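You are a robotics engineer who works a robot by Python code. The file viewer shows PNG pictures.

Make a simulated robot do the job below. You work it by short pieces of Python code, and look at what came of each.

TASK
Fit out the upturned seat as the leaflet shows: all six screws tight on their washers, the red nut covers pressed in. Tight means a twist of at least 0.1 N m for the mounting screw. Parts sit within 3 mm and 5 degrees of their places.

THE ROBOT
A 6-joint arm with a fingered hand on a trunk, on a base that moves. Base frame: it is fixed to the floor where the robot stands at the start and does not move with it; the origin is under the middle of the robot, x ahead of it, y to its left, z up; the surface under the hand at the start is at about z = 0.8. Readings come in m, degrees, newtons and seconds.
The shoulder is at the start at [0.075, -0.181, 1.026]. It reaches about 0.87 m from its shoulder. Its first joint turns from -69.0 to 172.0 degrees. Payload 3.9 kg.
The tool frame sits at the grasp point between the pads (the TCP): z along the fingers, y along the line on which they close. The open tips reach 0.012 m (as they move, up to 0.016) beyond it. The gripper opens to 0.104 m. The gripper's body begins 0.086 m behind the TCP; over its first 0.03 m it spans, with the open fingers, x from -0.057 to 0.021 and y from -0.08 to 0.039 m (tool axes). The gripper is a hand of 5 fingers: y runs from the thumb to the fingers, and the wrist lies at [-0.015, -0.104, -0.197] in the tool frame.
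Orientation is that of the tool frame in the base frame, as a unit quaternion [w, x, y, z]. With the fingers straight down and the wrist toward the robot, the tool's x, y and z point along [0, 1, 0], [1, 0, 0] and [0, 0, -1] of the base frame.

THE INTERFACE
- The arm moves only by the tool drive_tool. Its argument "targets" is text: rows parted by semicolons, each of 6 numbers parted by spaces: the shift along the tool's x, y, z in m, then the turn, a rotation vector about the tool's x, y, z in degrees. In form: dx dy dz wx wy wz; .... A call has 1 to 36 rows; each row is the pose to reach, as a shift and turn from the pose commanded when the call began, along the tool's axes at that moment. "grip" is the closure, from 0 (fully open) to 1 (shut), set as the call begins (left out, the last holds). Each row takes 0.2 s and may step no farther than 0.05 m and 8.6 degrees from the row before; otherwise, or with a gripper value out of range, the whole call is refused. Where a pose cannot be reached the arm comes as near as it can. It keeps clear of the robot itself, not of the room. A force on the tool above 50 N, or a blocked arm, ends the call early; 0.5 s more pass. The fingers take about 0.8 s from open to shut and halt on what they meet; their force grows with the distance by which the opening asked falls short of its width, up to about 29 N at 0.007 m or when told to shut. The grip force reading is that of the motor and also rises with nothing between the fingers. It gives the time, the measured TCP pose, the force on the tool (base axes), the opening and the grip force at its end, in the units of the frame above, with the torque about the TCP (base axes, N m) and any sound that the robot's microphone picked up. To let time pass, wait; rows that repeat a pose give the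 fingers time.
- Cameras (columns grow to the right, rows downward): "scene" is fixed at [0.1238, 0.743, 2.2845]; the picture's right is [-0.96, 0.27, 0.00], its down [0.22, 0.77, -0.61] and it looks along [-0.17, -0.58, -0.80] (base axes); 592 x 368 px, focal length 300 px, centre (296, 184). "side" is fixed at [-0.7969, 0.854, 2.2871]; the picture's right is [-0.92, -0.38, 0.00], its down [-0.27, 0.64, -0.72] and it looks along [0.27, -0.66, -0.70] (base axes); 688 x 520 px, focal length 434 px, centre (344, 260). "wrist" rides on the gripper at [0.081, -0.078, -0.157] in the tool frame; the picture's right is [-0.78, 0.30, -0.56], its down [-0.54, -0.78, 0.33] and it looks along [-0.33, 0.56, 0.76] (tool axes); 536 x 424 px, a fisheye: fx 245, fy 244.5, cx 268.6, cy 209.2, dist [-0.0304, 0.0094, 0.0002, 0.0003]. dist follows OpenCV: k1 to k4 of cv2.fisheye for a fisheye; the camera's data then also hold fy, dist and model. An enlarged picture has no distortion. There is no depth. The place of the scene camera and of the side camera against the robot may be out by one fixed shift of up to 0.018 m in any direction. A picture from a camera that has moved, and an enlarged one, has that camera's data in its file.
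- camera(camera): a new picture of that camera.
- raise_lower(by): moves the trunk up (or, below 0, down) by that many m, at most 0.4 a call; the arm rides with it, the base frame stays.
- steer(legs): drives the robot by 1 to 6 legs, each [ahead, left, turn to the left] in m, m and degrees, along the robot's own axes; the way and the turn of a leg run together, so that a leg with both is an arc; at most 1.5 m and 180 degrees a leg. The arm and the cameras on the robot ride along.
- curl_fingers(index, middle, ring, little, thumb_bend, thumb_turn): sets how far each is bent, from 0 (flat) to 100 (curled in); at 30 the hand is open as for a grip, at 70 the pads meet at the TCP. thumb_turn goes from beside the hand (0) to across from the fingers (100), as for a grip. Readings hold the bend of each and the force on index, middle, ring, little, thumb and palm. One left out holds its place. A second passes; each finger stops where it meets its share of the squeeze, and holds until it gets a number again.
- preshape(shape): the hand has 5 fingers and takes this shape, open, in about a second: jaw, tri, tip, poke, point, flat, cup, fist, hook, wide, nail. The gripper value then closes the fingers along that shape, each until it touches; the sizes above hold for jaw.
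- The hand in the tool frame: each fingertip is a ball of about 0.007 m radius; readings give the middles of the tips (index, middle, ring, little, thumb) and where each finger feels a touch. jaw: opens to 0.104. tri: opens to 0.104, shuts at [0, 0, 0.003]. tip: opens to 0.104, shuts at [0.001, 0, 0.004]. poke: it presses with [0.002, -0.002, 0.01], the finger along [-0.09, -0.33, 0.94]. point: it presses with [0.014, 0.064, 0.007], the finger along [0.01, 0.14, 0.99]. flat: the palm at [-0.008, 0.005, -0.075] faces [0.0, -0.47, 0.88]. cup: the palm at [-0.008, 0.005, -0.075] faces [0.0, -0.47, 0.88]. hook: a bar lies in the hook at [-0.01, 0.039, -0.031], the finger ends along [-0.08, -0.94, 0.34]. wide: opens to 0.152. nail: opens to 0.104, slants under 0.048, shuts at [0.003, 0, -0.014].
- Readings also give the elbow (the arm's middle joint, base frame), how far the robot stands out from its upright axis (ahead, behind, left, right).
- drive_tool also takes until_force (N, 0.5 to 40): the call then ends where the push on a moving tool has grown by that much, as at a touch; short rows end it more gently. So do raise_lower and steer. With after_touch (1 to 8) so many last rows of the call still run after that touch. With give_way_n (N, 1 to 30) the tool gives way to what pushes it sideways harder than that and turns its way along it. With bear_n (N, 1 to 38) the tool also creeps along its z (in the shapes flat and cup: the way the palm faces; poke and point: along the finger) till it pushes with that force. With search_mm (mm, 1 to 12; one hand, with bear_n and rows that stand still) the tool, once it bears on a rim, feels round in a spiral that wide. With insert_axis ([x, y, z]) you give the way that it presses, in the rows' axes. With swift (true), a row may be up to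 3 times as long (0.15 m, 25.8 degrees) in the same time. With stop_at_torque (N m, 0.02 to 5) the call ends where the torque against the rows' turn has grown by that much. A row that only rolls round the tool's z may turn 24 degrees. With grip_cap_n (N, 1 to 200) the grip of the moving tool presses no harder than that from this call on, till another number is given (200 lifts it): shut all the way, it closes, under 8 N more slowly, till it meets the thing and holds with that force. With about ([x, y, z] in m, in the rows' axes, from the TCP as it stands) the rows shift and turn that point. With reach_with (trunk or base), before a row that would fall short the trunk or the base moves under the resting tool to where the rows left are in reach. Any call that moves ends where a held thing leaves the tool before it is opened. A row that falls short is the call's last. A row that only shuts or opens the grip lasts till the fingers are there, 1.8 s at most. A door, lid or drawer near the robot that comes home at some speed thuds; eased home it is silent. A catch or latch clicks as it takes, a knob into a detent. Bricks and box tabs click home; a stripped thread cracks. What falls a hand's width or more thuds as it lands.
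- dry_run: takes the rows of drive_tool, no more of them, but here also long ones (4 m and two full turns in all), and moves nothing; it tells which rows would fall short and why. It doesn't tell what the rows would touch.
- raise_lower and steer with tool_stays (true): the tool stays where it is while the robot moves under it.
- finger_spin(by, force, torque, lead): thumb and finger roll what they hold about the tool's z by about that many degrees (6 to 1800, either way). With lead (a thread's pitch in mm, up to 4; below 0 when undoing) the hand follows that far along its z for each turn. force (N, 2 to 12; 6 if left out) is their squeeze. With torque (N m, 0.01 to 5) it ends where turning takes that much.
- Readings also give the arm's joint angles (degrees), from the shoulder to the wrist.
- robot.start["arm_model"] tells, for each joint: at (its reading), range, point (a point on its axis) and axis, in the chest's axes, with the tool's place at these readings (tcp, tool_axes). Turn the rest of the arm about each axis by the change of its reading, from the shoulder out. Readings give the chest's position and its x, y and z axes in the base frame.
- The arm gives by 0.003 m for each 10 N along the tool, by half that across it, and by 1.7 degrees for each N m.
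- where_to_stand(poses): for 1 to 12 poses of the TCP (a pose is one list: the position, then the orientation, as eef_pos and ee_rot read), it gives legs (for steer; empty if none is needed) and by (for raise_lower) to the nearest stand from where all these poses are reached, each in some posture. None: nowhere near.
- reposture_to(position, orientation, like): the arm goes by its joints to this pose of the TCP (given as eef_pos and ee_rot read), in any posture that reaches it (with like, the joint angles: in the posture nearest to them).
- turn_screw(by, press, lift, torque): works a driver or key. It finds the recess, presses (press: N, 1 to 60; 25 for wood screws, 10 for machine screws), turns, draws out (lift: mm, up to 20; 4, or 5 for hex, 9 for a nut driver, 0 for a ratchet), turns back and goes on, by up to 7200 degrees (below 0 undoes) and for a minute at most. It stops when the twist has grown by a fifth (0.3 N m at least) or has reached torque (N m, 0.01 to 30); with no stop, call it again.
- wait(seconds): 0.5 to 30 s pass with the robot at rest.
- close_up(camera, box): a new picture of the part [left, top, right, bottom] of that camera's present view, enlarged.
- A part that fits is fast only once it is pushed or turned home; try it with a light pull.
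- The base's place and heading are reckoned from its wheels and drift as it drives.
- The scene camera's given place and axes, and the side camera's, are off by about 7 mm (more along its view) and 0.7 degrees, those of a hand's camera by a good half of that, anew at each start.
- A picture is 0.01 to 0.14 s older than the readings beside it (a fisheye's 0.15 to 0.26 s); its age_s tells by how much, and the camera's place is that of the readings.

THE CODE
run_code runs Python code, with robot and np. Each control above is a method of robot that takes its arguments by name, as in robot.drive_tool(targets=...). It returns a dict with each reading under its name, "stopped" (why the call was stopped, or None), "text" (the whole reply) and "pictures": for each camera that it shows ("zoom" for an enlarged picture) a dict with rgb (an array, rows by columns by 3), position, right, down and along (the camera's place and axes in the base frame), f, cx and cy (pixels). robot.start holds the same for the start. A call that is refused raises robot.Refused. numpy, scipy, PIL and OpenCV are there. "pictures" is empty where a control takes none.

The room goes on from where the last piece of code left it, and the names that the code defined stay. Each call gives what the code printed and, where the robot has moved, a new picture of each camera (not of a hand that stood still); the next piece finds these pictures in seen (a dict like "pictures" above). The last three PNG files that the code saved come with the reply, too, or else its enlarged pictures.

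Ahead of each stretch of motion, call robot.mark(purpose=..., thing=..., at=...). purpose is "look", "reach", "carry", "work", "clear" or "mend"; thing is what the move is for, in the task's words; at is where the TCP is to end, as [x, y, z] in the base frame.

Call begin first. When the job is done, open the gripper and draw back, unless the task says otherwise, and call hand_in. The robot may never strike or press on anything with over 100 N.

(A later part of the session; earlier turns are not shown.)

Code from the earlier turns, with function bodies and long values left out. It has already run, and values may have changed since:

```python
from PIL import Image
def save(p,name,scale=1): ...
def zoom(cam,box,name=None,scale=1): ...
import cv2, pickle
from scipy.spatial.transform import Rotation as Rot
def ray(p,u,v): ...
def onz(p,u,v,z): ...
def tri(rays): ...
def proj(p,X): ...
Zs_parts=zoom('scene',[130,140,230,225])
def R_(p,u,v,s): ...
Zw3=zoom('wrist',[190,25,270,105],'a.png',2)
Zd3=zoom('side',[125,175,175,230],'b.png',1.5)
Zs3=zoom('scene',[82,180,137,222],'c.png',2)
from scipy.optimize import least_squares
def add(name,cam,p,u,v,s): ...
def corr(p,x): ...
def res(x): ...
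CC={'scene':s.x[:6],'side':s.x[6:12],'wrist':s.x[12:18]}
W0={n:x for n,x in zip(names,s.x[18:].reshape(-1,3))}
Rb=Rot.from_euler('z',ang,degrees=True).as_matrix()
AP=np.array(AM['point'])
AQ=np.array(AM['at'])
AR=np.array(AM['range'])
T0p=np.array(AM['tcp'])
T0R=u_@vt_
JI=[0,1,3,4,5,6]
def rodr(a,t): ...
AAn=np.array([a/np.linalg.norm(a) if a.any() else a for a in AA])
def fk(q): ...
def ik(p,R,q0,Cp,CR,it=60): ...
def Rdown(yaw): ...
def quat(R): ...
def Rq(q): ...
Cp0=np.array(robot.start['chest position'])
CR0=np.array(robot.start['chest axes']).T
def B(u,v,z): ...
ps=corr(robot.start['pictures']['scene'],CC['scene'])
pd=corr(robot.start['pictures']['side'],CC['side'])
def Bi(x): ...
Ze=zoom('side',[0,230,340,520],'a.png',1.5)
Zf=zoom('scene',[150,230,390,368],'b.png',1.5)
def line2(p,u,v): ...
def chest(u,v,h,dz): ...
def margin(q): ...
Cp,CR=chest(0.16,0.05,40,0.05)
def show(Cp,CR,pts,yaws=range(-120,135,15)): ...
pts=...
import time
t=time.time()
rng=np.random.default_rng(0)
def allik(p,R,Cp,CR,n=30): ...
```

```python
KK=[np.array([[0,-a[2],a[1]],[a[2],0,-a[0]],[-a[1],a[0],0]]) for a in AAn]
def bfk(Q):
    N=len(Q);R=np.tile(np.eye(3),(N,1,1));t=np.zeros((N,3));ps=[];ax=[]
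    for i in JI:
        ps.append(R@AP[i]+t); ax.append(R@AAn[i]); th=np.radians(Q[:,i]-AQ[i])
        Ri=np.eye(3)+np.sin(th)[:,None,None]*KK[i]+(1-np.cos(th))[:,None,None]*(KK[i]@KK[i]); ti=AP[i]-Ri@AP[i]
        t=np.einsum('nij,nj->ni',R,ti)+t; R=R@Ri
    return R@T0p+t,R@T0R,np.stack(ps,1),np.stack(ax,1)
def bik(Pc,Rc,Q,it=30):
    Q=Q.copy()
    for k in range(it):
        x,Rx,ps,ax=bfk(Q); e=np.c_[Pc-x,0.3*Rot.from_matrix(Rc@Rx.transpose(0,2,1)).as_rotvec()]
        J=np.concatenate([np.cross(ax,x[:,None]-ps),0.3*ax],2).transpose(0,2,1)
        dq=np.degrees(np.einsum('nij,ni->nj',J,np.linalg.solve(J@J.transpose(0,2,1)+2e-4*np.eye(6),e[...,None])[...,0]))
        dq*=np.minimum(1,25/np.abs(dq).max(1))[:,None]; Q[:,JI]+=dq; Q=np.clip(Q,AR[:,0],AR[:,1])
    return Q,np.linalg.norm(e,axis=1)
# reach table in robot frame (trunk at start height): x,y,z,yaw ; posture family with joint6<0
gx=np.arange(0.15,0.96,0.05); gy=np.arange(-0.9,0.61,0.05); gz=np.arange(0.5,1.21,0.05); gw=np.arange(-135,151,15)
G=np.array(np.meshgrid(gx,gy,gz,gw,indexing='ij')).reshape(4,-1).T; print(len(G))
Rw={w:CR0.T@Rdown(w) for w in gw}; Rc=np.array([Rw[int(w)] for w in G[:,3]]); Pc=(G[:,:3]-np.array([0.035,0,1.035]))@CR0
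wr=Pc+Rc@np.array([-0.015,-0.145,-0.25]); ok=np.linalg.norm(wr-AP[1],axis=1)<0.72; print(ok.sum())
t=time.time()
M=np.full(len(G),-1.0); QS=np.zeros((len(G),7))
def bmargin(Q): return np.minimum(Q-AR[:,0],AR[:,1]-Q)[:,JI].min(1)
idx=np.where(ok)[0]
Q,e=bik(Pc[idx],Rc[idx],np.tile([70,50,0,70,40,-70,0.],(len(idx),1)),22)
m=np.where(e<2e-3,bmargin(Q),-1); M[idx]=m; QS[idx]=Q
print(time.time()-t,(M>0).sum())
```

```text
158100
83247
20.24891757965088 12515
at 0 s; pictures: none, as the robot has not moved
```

```python
t=time.time()
for seed in ([70,20,0,70,-30,-70,30.],[50,90,0,80,100,-70,-40.]):
    idx=np.where(ok&(M<3))[0]
    Q,e=bik(Pc[idx],Rc[idx],np.tile(seed,(len(idx),1)),20)
    m=np.where((e<2e-3)&(Q[:,5]<0),bmargin(Q),-1); b=m>M[idx]; M[idx[b]]=m[b]; QS[idx[b]]=Q[b]
    print(time.time()-t,(M>0).sum())
M4=M.reshape(len(gx),len(gy),len(gz),len(gw))
for iz in (2,4,6,8,10):
    print('z',gz[iz]); print('     ',''.join('%3d'%round(y*20) for y in gy[::-1]))
    for ix in range(len(gx)-1,-1,-1): print('%.2f '%gx[ix],''.join('%3d'%n if n else '  .' for n in (M4[ix,::-1,iz]>3).sum(1)))
```

```text
6  .  .  .  .
0.45    .  .  .  .  .  .  .  .  .  .  .  .  .  1  4  6  9 14 14 14 14 14 15 15 13 11  9  5  .  .  .
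0.40    .  .  .  .  .  .  .  .  .  .  .  .  .  .  3  6  8 15 15 14 12 11 10 11 11 12 10  7  2  .  .
0.35    .  .  .  .  .  .  .  .  .  .  .  .  .  .  2  6  8 14 16 10  9  7  7  8  9  7  8  9  5  .  .
0.30    .  .  .  .  .  .  .  .  .  .  .  .  .  .  2  3  5 10 11  8  7  5  6  6  6  5  5  6  7  .  .
0.25    .  .  .  .  .  .  .  .  .  .  .  .  .  .  .  1  4  2  8  7  5  4  4  4  5  4  2  3  6  4  .
0.20    .  .  .  .  .  .  .  .  .  .  .  .  .  .  .  .  .  2  7  6  3  .  .  .  5  6  1  .  2  5  .
0.15    .  .  .  .  .  .  .  .  .  .  .  .  .  .  .  .  .  .  3  3  2  .  .  .  .  4  1  .  1  5  .
z 0.7000000000000002
       12 11 10  9  8  7  6  5  4  3  2  1  0 -1 -2 -3 -4 -5 -6 -7 -8 -9-10-11-12-13-14-15-16-17-18
0.95    .  .  .  .  .  .  .  .  .  .  .  .  .  .  .  .  .  .  .  .  .  .  .  .  .  .  .  .  .  .  .
0.90    .  .  .  .  .  .  .  .  .  .  .  .  .  .  .  .  .  .  .  .  .  .  .  .  .  .  .  .  .  .  .
0.85    .  .  .  .  .  .  .  .  .  .  .  .  .  .  .  .  .  .  .  .  .  .  .  .  .  .  .  .  .  .  .
0.80    .  .  .  .  .  .  .  .  .  .  .  .  .  .  1  2  2  2  .  .  .  .  .  .  .  .  .  .  .  .  .
0.75    .  .  .  .  .  .  .  .  .  .  .  1  3  4  7  8  8  7  7  6  4  2  .  .  .  .  .  .  .  .  .
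0.70    .  .  .  .  .  .  .  .  .  .  .  2  3  5  7 11 12 11 11 10  9  7  5  2  .  .  .  .  .  .  .
0.65    .  .  .  .  .  .  .  .  .  .  .  3  4  6  8 15 16 15 15 14 12 11  9  8  4  .  .  .  .  .  .
0.60    .  .  .  .  .  .  .  .  .  .  .  2  2  3  5  7 12 12 12 13 15 14 12 10  9  5  .  .  .  .  .
0.55    .  .  .  .  .  .  .  .  .  .  .  .  .  1  3  5 12 12 12 12 12 13 14 13 11  8  6  .  .  .  .
0.50    .  .  .  .  .  .  .  .  .  .  .  .  .  .  1  4  8 12 11 12 11 12 12 13 13 11  8  5  .  .  .
0.45    .  .  .  .  .  .  .  .  .  .  .  .  .  .  .  4  7 13 12  9  6  6  5  7  6  9 11  7  3  .  .
0.40    .  .  .  .  .  .  .  .  .  .  .  .  .  .  .  4  6  9  7  6  6  5  2  4  4  5  6  7  6  .  .
0.35    .  .  .  .  .  .  .  .  .  .  .  .  .  .  .  .  2  2  4  3  2  2  2  2  3  3  3  4  5  3  .
0.30    .  .  .  .  .  .  .  .  .  .  .  .  .  .  .  .  1  2  2  1  1  1  2  2  2  2  1  2  3  4  .
0.25    .  .  .  .  .  .  .  .  .  .  .  .  .  .  .  .  .  1  1  .  .  .  .  .  .  1  2  .  1  1  .
0.20    .  .  .  .  .  .  .  .  .  .  .  .  .  .  .  .  .  .  .  .  .  .  .  .  .  .  1  .  .  2  2
0.15    .  .  .  .  .  .  .  .  .  .  .  .  .  .  .  .  .  .  .  .  .  .  .  .  .  .  2  .  .  .  .
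z 0.8000000000000003
       12 11 10  9  8  7  6  5  4  3  2  1  0 -1 -2 -3 -4 -5 -6 -7 -8 -9-10-11-12-13-14-15-16-17-18
0.95    .  .  .  .  .  .  .  .  .  .  .  .  .  .  .  .  .  .  .  .  .  .  .  .  .  .  .  .  .  .  .
0.90    .  .  .  .  .  .  .  .  .  .  .  .  .  .  .  .  .  .  .  .  .  .  .  .  .  .  .  .  .  .  .
0.85    .  .  .  .  .  .  .  .  .  .  .  .  .  .  .  .  .  .  .  .  .  .  .  .  .  .  .  .  .  .  .
0.80    .  .  .  .  .  .  .  .  .  .  .  .  .  3  3  4  4  4  3  .  .  .  .  .  .  .  .  .  .  .  .
0.75    .  .  .  .  .  .  .  .  .  .  .  1  3  5  9  9  8  9  8  7  6  4  .  .  .  .  .  .  .  .  .
0.70    .  .  .  .  .  .  .  .  .  .  .  2  3  6  8 12 12 12 11 10 10  9  7  4  .  .  .  .  .  .  .
0.65    .  .  .  .  .  .  .  .  .  .  .  2  3  5  4  7 10 11 11 12 13 11 10  8  6  1  .  .  .  .  .
0.60    .  .  .  .  .  .  .  .  .  .  .  .  .  1  2  4  9 10 10 10 10 11 14 11  9  7  2  .  .  .  .
0.55    .  .  .  .  .  .  .  .  .  .  .  .  .  .  .  1  4  9  8  8  8  9 10 12 12  9  6  1  .  .  .
0.50    .  .  .  .  .  .  .  .  .  .  .  .  .  .  .  .  3  6  8  9  9  9  8  9  9 12  9  5  .  .  .
0.45    .  .  .  .  .  .  .  .  .  .  .  .  .  .  .  1  4  5  3  3  4  4  4  4  4  6  7  8  4  .  .
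0.40    .  .  .  .  .  .  .  .  .  .  .  .  .  .  .  .  2  3  2  2  4  3  2  1  2  2  2  5  5  1  .
0.35    .  .  .  .  .  .  .  .  .  .  .  .  .  .  .  .  1  2  2  1  1  2  1  .  .  1  1  3  4  5  .
0.30    .  .  .  .  .  .  .  .  .  .  .  .  .  .  .  .  .  2  1  1  .  .  .  .  .  .  .  .  2  3  .
0.25    .  .  .  .  .  .  .  .  .  .  .  .  .  .  .  .  .  .  .  .  .  .  .  .  .  .  1  1  1  1  3
0.20    .  .  .  .  .  .  .  .  .  .  .  .  .  .  .  .  .  .  .  .  .  .  .  .  .  .  1  1  .  .  1
0.15    .  .  .  .  .  .  .  .  .  .  .  .  .  .  .  .  .  .  .  .  .  .  .  .  .  .  .  1  .  .  .
z 0.9000000000000004
       12 11 10  9  8  7  6  5  4  3  2  1  0 -1 -2 -3 -4 -5 -6 -7 -8 -9-10-11-12-13-14-15-16-17-18
0.95    .  .  .  .  .  .  .  .  .  .  .  .  .  .  .  .  .  .  .  .  .  .  .  .  .  .  .  .  .  .  .
0.90    .  .  .  .  .  .  .  .  .  .  .  .  .  .  .  .  .  .  .  .  .  .  .  .  .  .  .  .  .  .  .
0.85    .  .  .  .  .  .  .  .  .  .  .  .  .  .  .  .  .  .  .  .  .  .  .  .  .  .  .  .  .  .  .
0.80    .  .  .  .  .  .  .  .  .  .  .  .  .  2  3  4  4  3  3  .  .  .  .  .  .  .  .  .  .  .  .
0.75    .  .  .  .  .  .  .  .  .  .  .  1  2  5  9  9  8  8  7  7  6  3  .  .  .  .  .  .  .  .  .
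0.70    .  .  .  .  .  .  .  .  .  .  .  2  3  6  8 12 12 12 11 10 10  8  6  4  .  .  .  .  .  .  .
0.65    .  .  .  .  .  .  .  .  .  .  .  .  .  1  2  4  5  6  7  9 10 11 10  8  5  .  .  .  .  .  .
0.60    .  .  .  .  .  .  .  .  .  .  .  .  .  .  .  .  .  .  .  2  6  8 10 11  9  6  1  .  .  .  .
0.55    .  .  .  .  .  .  .  .  .  .  .  .  .  .  .  .  .  .  3  6  7  8  9  9 11  9  7  1  .  .  .
0.50    .  .  .  .  .  .  .  .  .  .  .  .  .  .  .  .  .  2  7  7  8  6  6  7  9 12  9  6  .  .  .
0.45    .  .  .  .  .  .  .  .  .  .  .  .  .  .  .  .  .  4  3  3  5  6  5  5  7  7  7  8  4  .  .
0.40    .  .  .  .  .  .  .  .  .  .  .  .  .  .  .  .  2  3  2  1  2  5  3  3  3  2  3  5  7  1  .
0.35    .  .  .  .  .  .  .  .  .  .  .  .  .  .  .  .  2  2  1  1  2  2  .  .  1  1  .  1  3  4  .
0.30    .  .  .  .  .  .  .  .  .  .  .  .  .  .  .  .  1  1  1  1  .  .  .  .  .  .  1  .  2  2  .
0.25    .  .  .  .  .  .  .  .  .  .  .  .  .  .  .  .  .  .  1  .  .  .  .  .  .  .  .  .  1  2  2
0.20    .  .  .  .  .  .  .  .  .  .  .  .  .  .  .  .  .  .  .  .  .  .  .  .  .  .  .  .  .  1  3
0.15    .  .  .  .  .  .  .  .  .  .  .  .  .  .  .  .  .  .  .  .  .  .  .  .  .  .  .  .  .  .  2
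z 1.0000000000000004
       12 11 10  9  8  7  6  5  4  3  2  1  0 -1 -2 -3 -4 -5 -6 -7 -8 -9-10-11-12-13-14-15-16-17-18
0.95    .  .  .  .  .  .  .  .  .  .  .  .  .  .  .  .  .  .  .  .  .  .  .  .  .  .  .  .  .  .  .
0.90    .  .  .  .  .  .  .  .  .  .  .  .  .  .  .  .  .  .  .  .  .  .  .  .  .  .  .  .  .  .  .
0.85    .  .  .  .  .  .  .  .  .  .  .  .  .  .  .  .  .  .  .  .  .  .  .  .  .  .  .  .  .  .  .
0.80    .  .  .  .  .  .  .  .  .  .  .  .  .  .  .  .  .  .  .  .  .  .  .  .  .  .  .  .  .  .  .
0.75    .  .  .  .  .  .  .  .  .  .  .  .  3  5  7  7  6  7  6  5  3  .  .  .  .  .  .  .  .  .  .
0.70    .  .  .  .  .  .  .  .  .  .  .  1  4  5  8  9  9 11 10  9  8  7  4  .  .  .  .  .  .  .  .
0.65    .  .  .  .  .  .  .  .  .  .  .  .  .  .  .  .  .  .  .  .  6 10  8  6  3  .  .  .  .  .  .
0.60    .  .  .  .  .  .  .  .  .  .  .  .  .  .  .  .  .  .  .  .  .  .  6  9  7  4  .  .  .  .  .
0.55    .  .  .  .  .  .  .  .  .  .  .  .  .  .  .  .  .  .  .  .  4  4  5  6 10  8  5  .  .  .  .
0.50    .  .  .  .  .  .  .  .  .  .  .  .  .  .  .  .  .  .  .  5  6  7  7  8  8 10  7  4  .  .  .
0.45    .  .  .  .  .  .  .  .  .  .  .  .  .  .  .  .  .  .  5  8  6  5  7  7  7 10 10  6  2  .  .
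0.40    .  .  .  .  .  .  .  .  .  .  .  .  .  .  .  .  .  4  2  2  4  3  5  4  4  5  7  9  5  .  .
0.35    .  .  .  .  .  .  .  .  .  .  .  .  .  .  .  .  2  3  1  1  2  3  1  1  1  1  1  3  7  2  .
0.30    .  .  .  .  .  .  .  .  .  .  .  .  .  .  .  1  2  2  1  1  1  .  .  .  .  1  1  2  5  4  .
0.25    .  .  .  .  .  .  .  .  .  .  .  .  .  .  .  .  2  1  .  .  .  .  .  .  .  .  .  1  3  6  .
0.20    .  .  .  .  .  .  .  .  .  .  .  .  .  .  .  .  .  .  .  .  .  .  .  .  .  .  .  .  1  3  .
0.15    .  .  .  .  .  .  .  .  .  .  .  .  .  .  .  .  .  .  .  .  .  .  .  .  .  .  .  .  1  2  3
at 0 s; pictures: none, as the robot has not moved
```

```python
from scipy.ndimage import map_coordinates
def Rz(h): return Rot.from_euler('z',h,degrees=True).as_matrix()
M4c=np.where(M4<0,-15,np.minimum(M4,30))
def look(S,p,yaws):
    # S: N x4 (u,v,h,dz); returns N x len(yaws)
    c,s=np.cos(np.radians(S[:,2])),np.sin(np.radians(S[:,2])); du=p[0]-S[:,0]; dv=p[1]-S[:,1]
    x=c*du+s*dv; y=-s*du+c*dv; z=p[2]-S[:,3]
    out=[]
    for w in yaws:
        co=[(x-gx[0])/0.05,(y-gy[0])/0.05,(z-gz[0])/0.05,(w-S[:,2]-gw[0])/15]
        out.append(map_coordinates(M4c,co,order=1,cval=-15))
    return np.array(out).T
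SS=np.array(np.meshgrid(np.arange(-0.05,0.166,0.03),np.arange(-0.4,0.21,0.03),np.arange(-20,81,5),np.arange(0.1,0.31,0.05),indexing='ij')).reshape(4,-1).T
ANY=list(range(-105,120,15))
def search(items,top=4,S=SS):
    sc=np.full(len(S),99.)
    det=[]
    for p,dzs,yaws in items:
        m=np.min([look(S,(p[0],p[1],p[2]+d),yaws) for d in dzs],0); det.append(m); sc=np.minimum(sc,m.max(1))
    for i in np.argsort(-sc)[:top]:
        print(S[i].round(2),round(sc[i],1),[it[2][int(np.argmax(d[i]))] for it,d in zip(items,det)])
print('br1+R'); search([((0.744,-0.398,0.845),(0,0.12),[-90]),((0.777,-0.035,0.92),(0,0.06),[-90])])
print('br2+R'); search([((0.738,-0.52,0.845),(0,0.12),[-90]),((0.777,-0.035,0.92),(0,0.06),[-90])])
print('br2+br1+R'); search([((0.738,-0.52,0.845),(0,0.12),[-90]),((0.744,-0.398,0.845),(0,0.12),[-90]),((0.777,-0.035,0.92),(0,0.06),[-90])])
print('L'); search([((0.777,0.497,0.92),(0,0.06),[90])])
wash=[((0.626,-0.304,0.83),(0,0.08),[0]),((0.623,-0.4,0.83),(0,0.08),[0])]
BRh=[(0.847,0.042),(0.707,0.042)]; BLh=[(0.847,0.419),(0.707,0.419)]; Mh=[(0.683,0.156),(0.683,0.305)]
print('wash R'); search(wash+[((*h,0.9),(0,0.06),ANY) for h in BRh])
print('wash L'); search(wash+[((*h,0.9),(0,0.06),ANY) for h in BLh])
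scr=[((u,v,1.02),(0,0.1),ANY) for u in(0.537,0.577) for v in(-0.313,-0.40)]
drv=[((0.902,-0.057,1.02),(0,0.09),[0,-90,90])]
print('scr R'); search(scr+drv+[((*h,1.08),(0,0.05),ANY) for h in BRh])
print('scr M'); search(scr+drv+[((*h,1.08),(0,0.05),ANY) for h in Mh])
print('scr L'); search(scr+[((*h,1.08),(0,0.05),ANY) for h in BLh])
```

```text
br1+R
[ 0.1   0.05 15.    0.3 ] 8.4 [-90, -90]
[ 0.1   0.02 15.    0.3 ] 8.4 [-90, -90]
[ 0.1   0.08 15.    0.3 ] 8.2 [-90, -90]
[0.13 0.11 5.   0.3 ] 7.9 [-90, -90]
br2+R
[ 0.1  -0.01 15.    0.3 ] 5.9 [-90, -90]
[ 0.13 -0.01 15.    0.3 ] 4.5 [-90, -90]
[ 0.13  0.02 15.    0.3 ] 4.4 [-90, -90]
[ 0.13  0.05 15.    0.3 ] 3.9 [-90, -90]
br2+br1+R
[ 0.1  -0.01 15.    0.3 ] 5.9 [-90, -90, -90]
[ 0.13 -0.01 15.    0.3 ] 4.5 [-90, -90, -90]
[ 0.13  0.02 15.    0.3 ] 4.4 [-90, -90, -90]
[ 0.13  0.05 15.    0.3 ] 3.9 [-90, -90, -90]
L
[ 0.13  0.08 75.    0.25] 30.0 [90]
[ 0.13  0.11 65.    0.3 ] 30.0 [90]
[ 0.13  0.14 70.    0.3 ] 30.0 [90]
[ 0.1  0.2 65.   0.3] 30.0 [90]
wash R
[ 0.07  0.14 10.    0.3 ] 24.7 [0, 0, 15, 45]
[ 0.07  0.17 10.    0.3 ] 24.3 [0, 0, 0, 30]
[0.1  0.17 5.   0.3 ] 21.6 [0, 0, 15, 45]
[0.1 0.2 5.  0.3] 21.5 [0, 0, 15, 30]
wash L
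[ 0.1  0.2 15.   0.3] -9.4 [0, 0, 30, 90]
[ 0.1   0.2  10.    0.25] -13.2 [0, 0, 45, 105]
[ 0.1  0.2 20.   0.3] -14.4 [0, 0, 45, 105]
[ 0.13  0.2  10.    0.3 ] -14.6 [0, 0, 60, 105]
scr R
[0.1 0.2 0.  0.3] 6.6 [60, 45, 60, 45, 0, 45, 0]
[ 0.07 -0.1  15.    0.3 ] 5.3 [105, 105, 105, 105, 0, 30, 75]
[0.1  0.17 0.   0.3 ] 4.5 [60, 45, 60, 45, 0, 45, 15]
[0.07 0.11 5.   0.3 ] 3.9 [75, 75, 60, 60, 0, 15, 30]
scr M
[ 0.04  0.11 10.    0.25] -4.1 [-90, 75, 75, 60, 0, 45, 90]
[ 0.07  0.17 10.    0.3 ] -5.2 [90, 75, 75, 60, 0, 30, 90]
[ 0.04  0.11 15.    0.3 ] -5.5 [90, 75, 90, 75, 0, 30, 90]
[ 0.07  0.14 10.    0.3 ] -5.6 [90, 75, 75, 60, 0, 30, 105]
scr L
[ 0.04  0.2  25.    0.3 ] -10.4 [90, 60, 90, 60, 30, 75]
[ 0.1   0.2  10.    0.25] -12.0 [90, 75, 75, 60, 60, 105]
[ 0.04  0.17 20.    0.25] -12.4 [105, 75, 75, 60, 30, 75]
[ 0.1   0.2  10.    0.15] -13.0 [90, 60, -105, 60, 45, 105]
at 0 s; pictures: none, as the robot has not moved
```

```python
from scipy.spatial.transform import Slerp
class St: pass
S=St(); S.stand=0; S.T={0:np.array([0,0,0.,0,0,0])}  # correction of world (bench frame) against odometry
def upd(r):
    S.r=r; S.p=np.array(r['eef_pos']); S.R=Rq(r['ee_rot']); S.q=np.array(r['joint angles']); S.Cp=np.array(r['chest position']); S.CR=np.array(r['chest axes']).T
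    S.base=np.array(r['robot x, y, heading']); return r
upd(robot.start)
def Tow(t=None):
    t=S.T[S.stand] if t is None else t
    return Rot.from_rotvec(t[3:]).as_matrix()@Rb.T, t[:3]   # world = R@odo + t
def o2w(p,R=None):
    A,t=Tow(); return A@p+t if R is None else (A@p+t,A@R)
def w2o(p,R=None):
    A,t=Tow(); return A.T@(np.array(p)-t) if R is None else (A.T@(np.array(p)-t),A.T@R)
def yawof(R): return np.degrees(np.arctan2(R[1,1],R[0,1]))
def basew():
    p,R=o2w(np.r_[S.base[:2],0],Rz(S.base[2])); return np.array([p[0],p[1],np.degrees(np.arctan2(R[1,0],R[0,0]))])
def rep(r=None):
    r=r or S.r; p,R=o2w(S.p,S.R)
    print('t',r['clock'],'stopped:',r['stopped'],'| tcp',p,'yaw %.1f'%yawof(R),'z',R[:,2].round(3),'F',r['force'],'T',r['wrist_torque'],'w',r['grip_width'],'gf',r['grip_force'],'ff',r['finger forces'],'q',S.q.round(0), r.get('sound',''))
def rows_of(poses):
    out=[]
    for p,R in poses:
        po,Ro=w2o(p,R); d=S.R.T@(po-S.p); w=np.degrees(Rot.from_matrix(S.R.T@Ro).as_rotvec())
        out.append('%.5f %.5f %.5f %.3f %.3f %.3f'%(*d,*w))
    return '; '.join(out)
def resample(dense,step=0.042,astep=7.5,ease=True,endstep=None):
    P=np.array([d[0] for d in dense]); RR=Rot.from_matrix(np.array([d[1] for d in dense]))
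    dl=np.linalg.norm(np.diff(P,axis=0),axis=1)/step; da=np.degrees((RR[:-1].inv()*RR[1:]).magnitude())/astep
    s=np.r_[0,np.cumsum(np.maximum(np.maximum(dl,da),1e-9))]; L=s[-1]
    n=max(1,int(np.ceil(L)))
    if ease and L>0.6:
        n=max(2,int(np.ceil(L+1.6))); w=np.ones(n); w[0]=0.45; w[-1]=0.3
        if n>3: w[-2]=0.7
    else: w=np.ones(n)
    ss=np.minimum(np.cumsum(w)/w.sum()*L,L); sl=Slerp(s,RR)
    return [(np.array([np.interp(a,s,P[:,k]) for k in range(3)]),sl(a).as_matrix()) for a in ss]
def path(wps,blend=0.03,start=None):
    p0,R0=start or o2w(S.p,S.R); W=[(p0,R0)]+[(np.array(p,float),Rdown(R) if np.isscalar(R) else R) for p,R in wps]
    def it(a,b,t): return a[0]+(b[0]-a[0])*t, a[1]@Rot.from_rotvec(t*Rot.from_matrix(a[1].T@b[1]).as_rotvec()).as_matrix()
    D=[W[0]]; cur=W[0]
    for i in range(1,len(W)):
        if i<len(W)-1:
            l1=np.linalg.norm(W[i][0]-W[i-1][0])+1e-9; l2=np.linalg.norm(W[i+1][0]-W[i][0])+1e-9
            a=it(W[i],W[i-1],min(0.45,blend/l1)); b=it(W[i],W[i+1],min(0.45,blend/l2))
            D+=[it(cur,a,t) for t in np.linspace(0,1,12)[1:]]
            D+=[it(it(a,W[i],t),it(W[i],b,t),t) for t in np.linspace(0,1,10)[1:]]; cur=b
        else: D+=[it(cur,W[i],t) for t in np.linspace(0,1,12)[1:]]
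    return D
def ikw(p,R,q0=None,C=None):
    Cp,CR=C or o2w(S.Cp,S.CR); return ik(np.array(p),Rdown(R) if np.isscalar(R) else R,S.q if q0 is None else q0,Cp,CR)
def jpath(q0,q1,C=None,n=30):
    Cp,CR=C or o2w(S.Cp,S.CR); out=[]
    for t in np.linspace(0,1,n):
        x,R,_,_=fk(q0+(q1-q0)*t); out.append((Cp+CR@x,CR@R))
    return out
def check(poses,C=None,q=None,verbose=False):
    q=S.q.copy() if q is None else q; Cp,CR=C or o2w(S.Cp,S.CR); mm=99; me=0; ez=9; dq=0
    for p,R in poses:
        q1,e=ik(p,R,q,Cp,CR); dq=max(dq,np.abs(q1-q).max()); q=q1; mm=min(mm,margin(q)); me=max(me,e); el=Cp+CR@fk(q)[2][2]; ez=min(ez,el[2])
        if verbose: print(p.round(3),round(yawof(R)),q.round(0),round(e,4),el.round(2))
    return dict(margin=round(mm,1),err=round(me,4),elbow_z=round(ez,3),maxdq=round(dq),q=q.round(0))
def drive(poses,dry=True,**kw):
    t=rows_of(poses)
    if dry:
        d=robot.dry_run(targets=t)['text']
        if 'short' in d and 'no row' not in d.lower() and 'none' not in d.lower(): print('DRY:',d); raise RuntimeError('dry run')
    r=upd(robot.drive_tool(targets=t,**kw)); rep(); return r
def go(wps,step=0.042,astep=7.5,blend=0.03,hold=0,**kw):
    ps=resample(path(wps,blend),step,astep); ps+=[ps[-1]]*hold; return drive(ps,**kw)
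def mark(purpose,thing,p): robot.mark(purpose=purpose,thing=thing,at=[float(a) for a in w2o(np.array(p,float))])
def leg_to(u,v,h):
    b=basew(); dh=h-b[2]; d=Rz(b[2]).T@np.array([u-b[0],v-b[1],0]); th=np.radians(dh)
    if abs(th)>1e-4:
        V=np.array([[np.sin(th),-(1-np.cos(th))],[1-np.cos(th),np.sin(th)]])/th; d[:2]=np.linalg.solve(V,d[:2])
    return [float(d[0]),float(d[1]),float(dh)]
def steer_to(u,v,h,**kw):
    r=upd(robot.steer(legs=[leg_to(u,v,h)],**kw)); S.T[S.stand+1]=S.T[S.stand].copy(); S.stand+=1; rep(); print('base',basew()); return r
print(basew(),o2w(S.p))
print(robot.dry_run(targets='0 0 0.01 0 0 0')['text'])
print(robot.dry_run(targets='0 0 0.01 0 0 0; 0 1 0 0 0 0')['text'])
for st in [(0.1,0.05,15,0.3),(0.1,0.05,10,0.3),(0.12,0.08,10,0.3),(0.1,0.1,5,0.3)]:
    C=chest(*st); print(st)
    for p in [(0.744,-0.398,0.845),(0.744,-0.398,0.97),(0.76,-0.2,1.0),(0.777,-0.035,0.98),(0.777,-0.035,0.92)]:
        print(p,[np.round(q) for q in allik(p,Rdown(-90),*C,n=25)])
```

```text
[ 0.0023  0.0021 22.0407] [ 0.4936 -0.426   1.1639]
every row is in reach
fingertips at the last pose, as now bent (base frame): [[0.354, -0.574, 1.153], [0.355, -0.591, 1.152], [0.355, -0.608, 1.156], [0.354, -0.623, 1.175], [0.237, -0.58, 1.154]]
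would fall short: row 2 (row 2: joint 4 at its end (1 is at the shoulder); short by 0.77 m and 0.0 degrees; no clear posture reaches the last pose from here; with reach_with the robot looks for a place from which the rows are in reach)
fingertips at the last pose, as now bent (base frame): [[1.354, -0.573, 1.161], [1.355, -0.59, 1.16], [1.356, -0.607, 1.164], [1.354, -0.622, 1.183], [1.237, -0.579, 1.162]]
(0.1, 0.05, 15, 0.3)
(0.744, -0.398, 0.845) [array([ 49.,  27.,   0.,  38., -15., -75.,  93.])]
(0.744, -0.398, 0.97) [array([ 47.,  33.,   0.,  63.,  -9., -97.,  85.]), array([-58., 137.,   0.,  53., -64.,  50., -75.])]
(0.76, -0.2, 1.0) [array([  54.,   10.,    0.,   68.,  -31., -111.,   88.])]
(0.777, -0.035, 0.98) [array([  64.,   -8.,    0.,   47.,  -41., -107.,  102.])]
(0.777, -0.035, 0.92) [array([ 61.,   3.,   0.,  56., 144., 108., -87.]), array([ 63.,  -7.,   0.,  38., -40., -99., 109.])]
(0.1, 0.05, 10, 0.3)
(0.744, -0.398, 0.845) [array([ 56.,  21.,   0.,  29., -22., -72.,  93.])]
(0.744, -0.398, 0.97) [array([ 53.,  26.,   0.,  57., -17., -95.,  82.]), array([-61., 144.,   0.,  50., -59.,  50., -77.])]
(0.76, -0.2, 1.0) [array([  58.,    4.,    0.,   62.,  -36., -107.,   87.])]
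(0.777, -0.035, 0.98) [array([ 65.,  -4.,   0.,  58., 138., 113., -93.]), array([  68.,  -13.,    0.,   39.,  -43., -104.,  105.])]
(0.777, -0.035, 0.92) [array([ 68., -12.,   0.,  27., -42., -95., 112.])]
(0.12, 0.08, 10, 0.3)
(0.744, -0.398, 0.845) [array([ 51.,  25.,   0.,  36., -18., -73.,  90.])]
(0.744, -0.398, 0.97) [array([ 49.,  30.,   0.,  62., -13., -95.,  81.]), array([-59., 140.,   0.,  53., -63.,  49., -77.]), array([-55., 143.,   0.,  78.,  97., -45., 134.])]
(0.76, -0.2, 1.0) [array([  54.,    7.,    0.,   69.,  -33., -109.,   84.])]
(0.777, -0.035, 0.98) [array([  61.,  -11.,    0.,   52.,  -45., -107.,   98.])]
(0.777, -0.035, 0.92) [array([ 57.,  -1.,   0.,  62., 141., 108., -91.]), array([  59.,  -11.,    0.,   43.,  -43., -100.,  105.])]
(0.1, 0.1, 5, 0.3)
(0.744, -0.398, 0.845) []
(0.744, -0.398, 0.97) [array([ 62.,  23.,   0.,  43., -21., -85.,  79.])]
(0.76, -0.2, 1.0) [array([  61.,    3.,    0.,   56.,  -36., -102.,   85.])]
(0.777, -0.035, 0.98) [array([  68.,  -13.,    0.,   37.,  -44., -101.,  102.]), array([ 66.,  -4.,   0.,  57., 138., 109., -96.])]
(0.777, -0.035, 0.92) [array([ 69., -13.,   0.,  24., -43., -92., 110.]), array([ 66.,  -4.,   0.,  46., 140., 101., -88.])]
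at 0 s; pictures: scene, wrist, side
```

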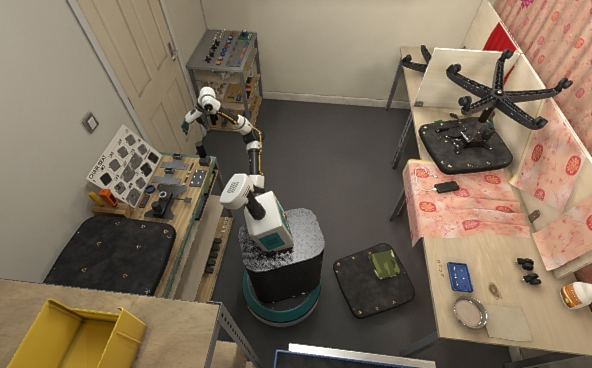

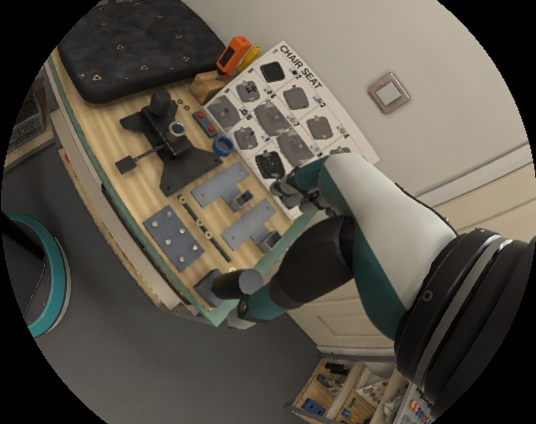

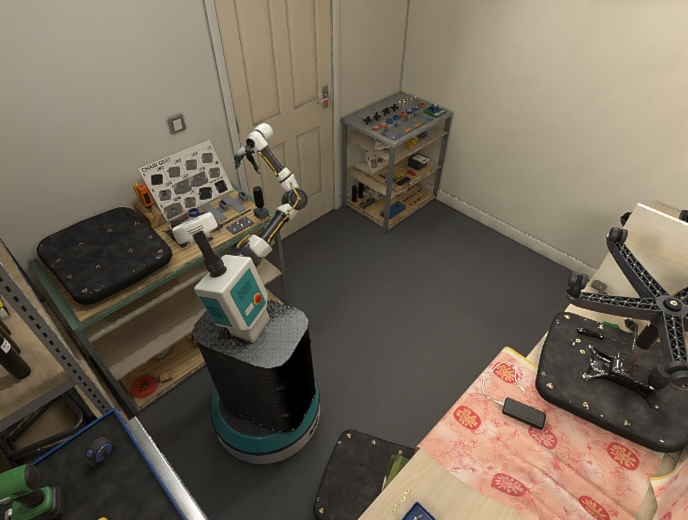

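```python
from PIL import ImageDraw
LM={n:Bi(x) for n,x in W0.items()}
for n in ('BR_far','BR_near','CR','ML_far','ML_near','MR_far','MR_near','BL_far','BL_near','CL'): LM[n][2]=0.898
RAD={}
for n in LM:
    if n[:2] in('BR','BL','ML','MR','CR','CL'): RAD[n]=0.003
    elif n[:2]=='br' or n in('mech_far','mech_near'): RAD[n]=0.0033
    elif n[0]=='w': RAD[n]=0.009
    elif n[0]=='s' and n[1].isdigit(): RAD[n]=0.0045
S.dc=np.zeros(6)
def camnom(p):
    Rc=np.c_[p['right'],p['down'],p['along']]; u,s,vt=np.linalg.svd(Rc); return np.array(p['position'],float),u@vt
def camw(p,dc=None,T=None):
    dc=S.dc if dc is None else dc
    o,Rc=camnom(p); A,t=Tow(S.T[p['stand']] if T is None else T); d=p.get('dv',np.zeros(6))
    return A@(o+Rc@dc[:3])+t, A@Rc@Rot.from_rotvec(dc[3:]).as_matrix()
WK=robot.start['pictures']['wrist']
def fishpx(c):
    c=np.atleast_2d(c); r=np.hypot(c[:,0],c[:,1])+1e-12; th=np.arctan2(r,c[:,2]); k=WK['dist']; td=th*(1+k[0]*th**2+k[1]*th**4+k[2]*th**6+k[3]*th**8)
    return np.c_[WK['cx']+WK['f']*td*c[:,0]/r,WK['cy']+WK['fy']*td*c[:,1]/r]
def snap():
    p=robot.camera(camera='wrist')['pictures']['wrist']; p['stand']=S.stand; S.pic=p; S.view=getattr(S,'view',0)+1; p['view']=S.view; VIEWS[S.view]=p; return p
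VIEWS={}
def zoomat(X,half=None,size=0.02):
    o,Rc=camw(S.pic); c=Rc.T@(np.array(X)-o); u,v=fishpx(c)[0]
    if c[2]<0.3*np.linalg.norm(c) or not(6<u<530 and 6<v<418): return None
    h=half or max(36,245*size/np.linalg.norm(c)*1.2)
    z=robot.close_up(camera='wrist',box=[int(max(0,u-h)),int(max(0,v-h)),int(min(536,u+h)),int(min(424,v+h))])['pictures']['zoom']; z['stand']=S.stand; z['view']=S.view; return z
def ortho(z,X,size=0.015,n=300):
    # picture of the level plane through X: up = +u, left = +v
    o,Rc=camw(z); g=(np.arange(n)-(n-1)/2)*2*size/n
    Pw=np.stack([X[0]-g[:,None]+0*g[None,:],X[1]-g[None,:]+0*g[:,None],np.full((n,n),X[2])],-1); c=(Pw-o)@Rc
    if 'dist' in z: m=fishpx(c.reshape(-1,3)).reshape(n,n,2); mx,my=m[...,0],m[...,1]
    else: mx=z['cx']+z['f']*c[...,0]/c[...,2]; my=z['cy']+z['f']*c[...,1]/c[...,2]
    return cv2.remap(z['rgb'],mx.astype('f4'),my.astype('f4'),cv2.INTER_CUBIC)
def fitcircle(im,r,search,sign=0,c0=None,band=None):
    # r, search in px. sign=+1: brighter outside; -1 brighter inside; 0 any colour edge
    n=im.shape[0]; f=cv2.GaussianBlur(im.astype('f4'),(0,0),1.5); c0=np.array([(n-1)/2]*2) if c0 is None else np.array(c0,float)
    gx_=cv2.Sobel(f,cv2.CV_32F,1,0)/8; gy_=cv2.Sobel(f,cv2.CV_32F,0,1)/8
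    th=np.linspace(0,2*np.pi,72,endpoint=False); cs,sn=np.cos(th),np.sin(th)
    def radial(x,y):
        x=x.astype('f4').reshape(-1,72); y=y.astype('f4').reshape(-1,72)
        g=cv2.remap(gx_,x,y,cv2.INTER_LINEAR)*cs[None,:,None]+cv2.remap(gy_,x,y,cv2.INTER_LINEAR)*sn[None,:,None]
        return np.linalg.norm(g,axis=2) if sign==0 else np.maximum(0,sign*g.mean(2))
    st=max(1.5,search/40); gg=np.arange(-search,search+.1,st); cx,cy=[a.ravel() for a in np.meshgrid(gg+c0[0],gg+c0[1])]
    sc=np.sqrt(radial(cx[:,None]+r*cs,cy[:,None]+r*sn)).mean(1); k=sc.argmax(); c=np.array([cx[k],cy[k]]); rr=r
    for b in ((band or max(4,0.15*r)),3):
        ds=np.arange(-b,b+.01,0.25); g=radial(c[0]+(rr+ds[:,None])*cs,c[1]+(rr+ds[:,None])*sn); k=g.argmax(0); w=g.max(0); good=(k>0)&(k<len(ds)-1)&(w>0.25*np.median(w))
        if good.sum()<12: return c,rr,9,0
        e=np.c_[c[0]+(rr+ds[k])*cs,c[1]+(rr+ds[k])*sn][good]
        s=least_squares(lambda x:np.hypot(*(e-x[:2]).T)-x[2],np.r_[c,rr],loss='cauchy',f_scale=0.8); c,rr=s.x[:2],s.x[2]
    return c,rr,np.median(np.abs(s.fun)),(np.abs(s.fun)<1.5).sum()/72
def meas(X,r,search=0.004,sign=0,size=None,z=None,label=''):
    size=size or r+search+0.003; z=z or zoomat(X,size=size)
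    if z is None: return None
    n=int(min(400,2*size/0.00008)); im=ortho(z,X,size,n); k=2*size/n
    c,rr,e,fr=fitcircle(im,r/k,search/k,sign)
    Y=np.array([X[0]-(c[1]-(n-1)/2)*k,X[1]-(c[0]-(n-1)/2)*k,X[2]]); o,Rc=camw(z); d=Rc.T@(Y-o)
    v=np.clip(255*(im/255.)**0.75,0,255).astype('uint8').copy()
    for t in np.linspace(0,2*np.pi,24,endpoint=False): cv2.circle(v,(int(round((c[0]+rr*np.cos(t))*16)),int(round((c[1]+rr*np.sin(t))*16))),14,(0,255,0),-1,cv2.LINE_AA,4)
    cv2.drawMarker(v,(n//2,n//2),(255,0,0),cv2.MARKER_CROSS,8); v=cv2.resize(v,(240,240),interpolation=cv2.INTER_AREA)
    cv2.putText(v,'%s r%.2f f%.2f'%(label,rr*k*1000,fr),(3,14),0,0.45,(255,255,0),1,cv2.LINE_AA)
    return dict(Y=Y,r=rr*k,fr=fr,d=d/np.linalg.norm(d),view=z['view'],im=v,z=z,dist=np.linalg.norm(d))
def montage(ims,name='m.png',cols=5):
    if not ims: return
    cols=min(cols,len(ims)); ims=list(ims)+[np.zeros_like(ims[0])]*(-len(ims)%cols)
    Image.fromarray(np.vstack([np.hstack(ims[i:i+cols]) for i in range(0,len(ims),cols)])).save(name)
def sgn(n): return 1 if n[:2] in('BR','BL','ML','MR','CR','CL') else (-1 if n[0]=='s' and n[1].isdigit() else 0)
def survey(names,search=0.004,name='m.png'):
    out={}
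    for n in names:
        m=meas(LM[n],RAD[n],search,sgn(n),label=n)
        if m: out[n]=m; print(n,'d mm',((m['Y']-LM[n])*1000)[:2].round(2),'r %.2f f %.2f'%(m['r']*1000,m['fr']),end=' | ')
    print(); montage([m['im'] for m in out.values()],name); S.last=out; return out
OBS=[]
def keep(names=None,drop=(),fr=0.5):
    for n,m in S.last.items():
        if (names is None and n not in drop and m['fr']>=fr) or (names and n in names): OBS.append((n,m['view'],m['d'],m['dist']))
snap(); o=survey(list(RAD),0.005)
```

```text
BR_far d mm [-2.21 -1.44] r 3.35 f 0.69 | BR_near d mm [-0.58  0.01] r 3.27 f 0.46 | CR d mm [-0.62  1.18] r 3.30 f 0.57 | ML_far d mm [-4.87 -2.84] r 3.36 f 0.39 | ML_near d mm [-1.86 -0.08] r 3.15 f 0.38 | MR_far d mm [-3.11 -2.74] r 3.30 f 0.46 | MR_near d mm [-2.09 -0.29] r 3.21 f 0.44 | br1_far d mm [-3.31 -0.65] r 3.70 f 0.92 | br1_near d mm [-2.29 -0.66] r 3.74 f 0.99 | br2_far d mm [-3.32 -0.45] r 3.69 f 0.82 | br2_near d mm [-2.5  -0.26] r 3.77 f 0.97 | mech_far d mm [-2.68 -0.65] r 3.51 f 0.88 | mech_near d mm [-1.68 -0.51] r 3.57 f 0.85 | s1 d mm [-1.13  0.23] r 4.30 f 0.83 | s2 d mm [-1.52  0.02] r 4.30 f 0.90 | s3 d mm [-1.34  0.04] r 4.29 f 1.00 | s4 d mm [-1.23  0.07] r 4.29 f 0.92 | s5 d mm [-1.48 -0.06] r 4.31 f 0.96 | s6 d mm [-1.26 -0.07] r 4.29 f 0.99 | w1 d mm [-1.72 -0.44] r 8.89 f 0.76 | w2 d mm [-1.94 -0.06] r 8.87 f 0.89 | w3 d mm [-1.69 -0.08] r 8.90 f 0.93 | w4 d mm [-2.39 -0.03] r 8.87 f 0.51 | w5 d mm [-2.76 -1.4 ] r 9.38 f 0.40 | w6 d mm [-2.43 -0.91] r 9.42 f 0.43 | BL_near d mm [-0.53 -1.99] r 3.05 f 0.40 | CL d mm [0.13 0.49] r 3.20 f 0.39 |
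at 0 s; pictures: m.png
```

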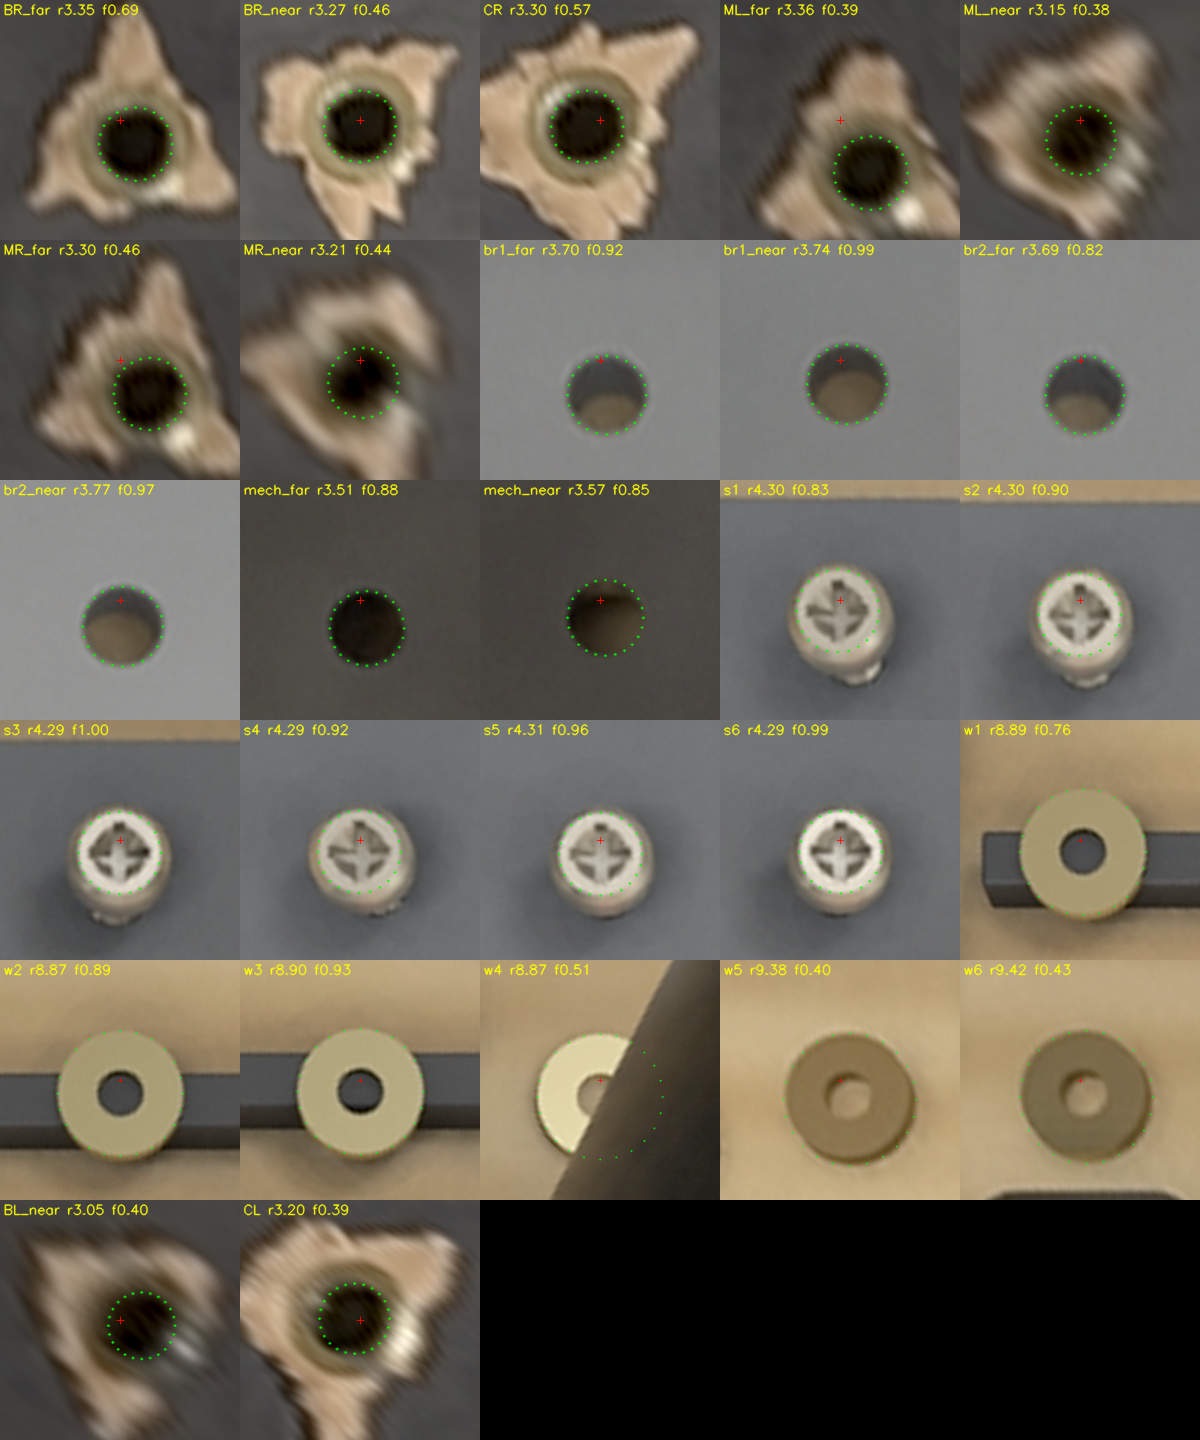

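```python
keep(drop=('w5','w6','ML_far','BL_near','MR_near','w4'),fr=0.3)
mark('reach','first armrest bracket',(0.744,-0.398,0.845))
r=upd(robot.raise_lower(by=0.29)); print(r['text'])
snap(); o=survey(list(RAD),0.006)
```

```text
clock: 4.2
eef_pos: [0.2962, -0.5817, 1.4537]
ee_rot: [-0.002, 0.706, 0.708, 0.0]
force: [0.2, 0.0, -0.5]
wrist_torque: [-0.03, 0.0, -0.01]
grip_width: 0.1034
grip_force: 0.1
shape: jaw
bend: [30.0, 30.0, 30.0, 30.0, 30.0, 97.0]
finger forces: [0.0, 0.0, 0.0, 0.1, 0.0, 0.1]
fingertips: [[0.0065, 0.0573, 0.0029], [-0.011, 0.0595, 0.0038], [-0.0283, 0.0588, -0.0003], [-0.043, 0.0571, -0.019], [0.0004, -0.0583, 0.0012]]
joint angles: [31.0, 117.8, 0.0, 83.8, 118.3, -87.1, -5.5]
elbow: [-0.0411, -0.473, 1.4794]
trunk travel left (down, up): [-0.436, 0.021]
robot x, y, heading: [0.0029, 0.0011, -0.0]
stands out: [0.372, 0.284, 0.284, 0.645]
chest position: [-0.0302, -0.0061, 1.3304]
chest axes: [[1.0, 0.0, -0.0014], [0.0, 1.0, 0.0044], [0.0014, -0.0044, 1.0]]
BR_far d mm [-3.57  1.28] r 3.30 f 0.58 | BR_near d mm [-3.07  2.4 ] r 3.28 f 0.56 | CR d mm [-3.95  3.08] r 3.34 f 0.64 | ML_far d mm [-5.68  1.85] r 3.26 f 0.43 | ML_near d mm [-4.39  3.39] r 3.06 f 0.31 | MR_far d mm [-4.26  0.65] r 3.29 f 0.53 | MR_near d mm [-4.15  2.67] r 3.19 f 0.54 | br1_far d mm [-4.52 -0.56] r 3.75 f 0.71 | br1_near d mm [-4.56 -0.18] r 3.80 f 0.90 | br2_far d mm [-4.37 -1.1 ] r 3.77 f 0.83 | br2_near d mm [-4.78 -0.93] r 3.70 f 0.49 | mech_far d mm [-4.46  0.1 ] r 3.48 f 0.64 | mech_near d mm [-4.45 -0.01] r 3.65 f 0.65 | s1 d mm [-4.32  0.17] r 4.30 f 0.75 | s2 d mm [-4.71 -0.  ] r 4.33 f 0.81 | s3 d mm [-4.52 -0.39] r 4.32 f 0.83 | s4 d mm [-4.72  0.26] r 4.32 f 0.89 | s5 d mm [-4.92 -0.22] r 4.34 f 0.90 | s6 d mm [-4.57 -0.4 ] r 4.31 f 0.92 | w1 d mm [-4.54  0.09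] r 8.92 f 1.00 | w2 d mm [-4.57 -0.55] r 8.95 f 0.96 | w3 d mm [-4.32 -0.47] r 8.93 f 0.97 | w4 d mm [-5.14 -0.79] r 8.88 f 0.64 | w5 d mm [-4.33 -0.2 ] r 9.34 f 0.61 | w6 d mm [-4.23  0.63] r 9.29 f 0.67 | BL_far d mm [-2.71  1.7 ] r 3.04 f 0.38 | BL_near d mm [-0.61  2.29] r 3.07 f 0.40 | CL d mm [-0.8   3.45] r 2.90 f 0.18 |
at 4 s; pictures: scene, wrist, side, m.png
```

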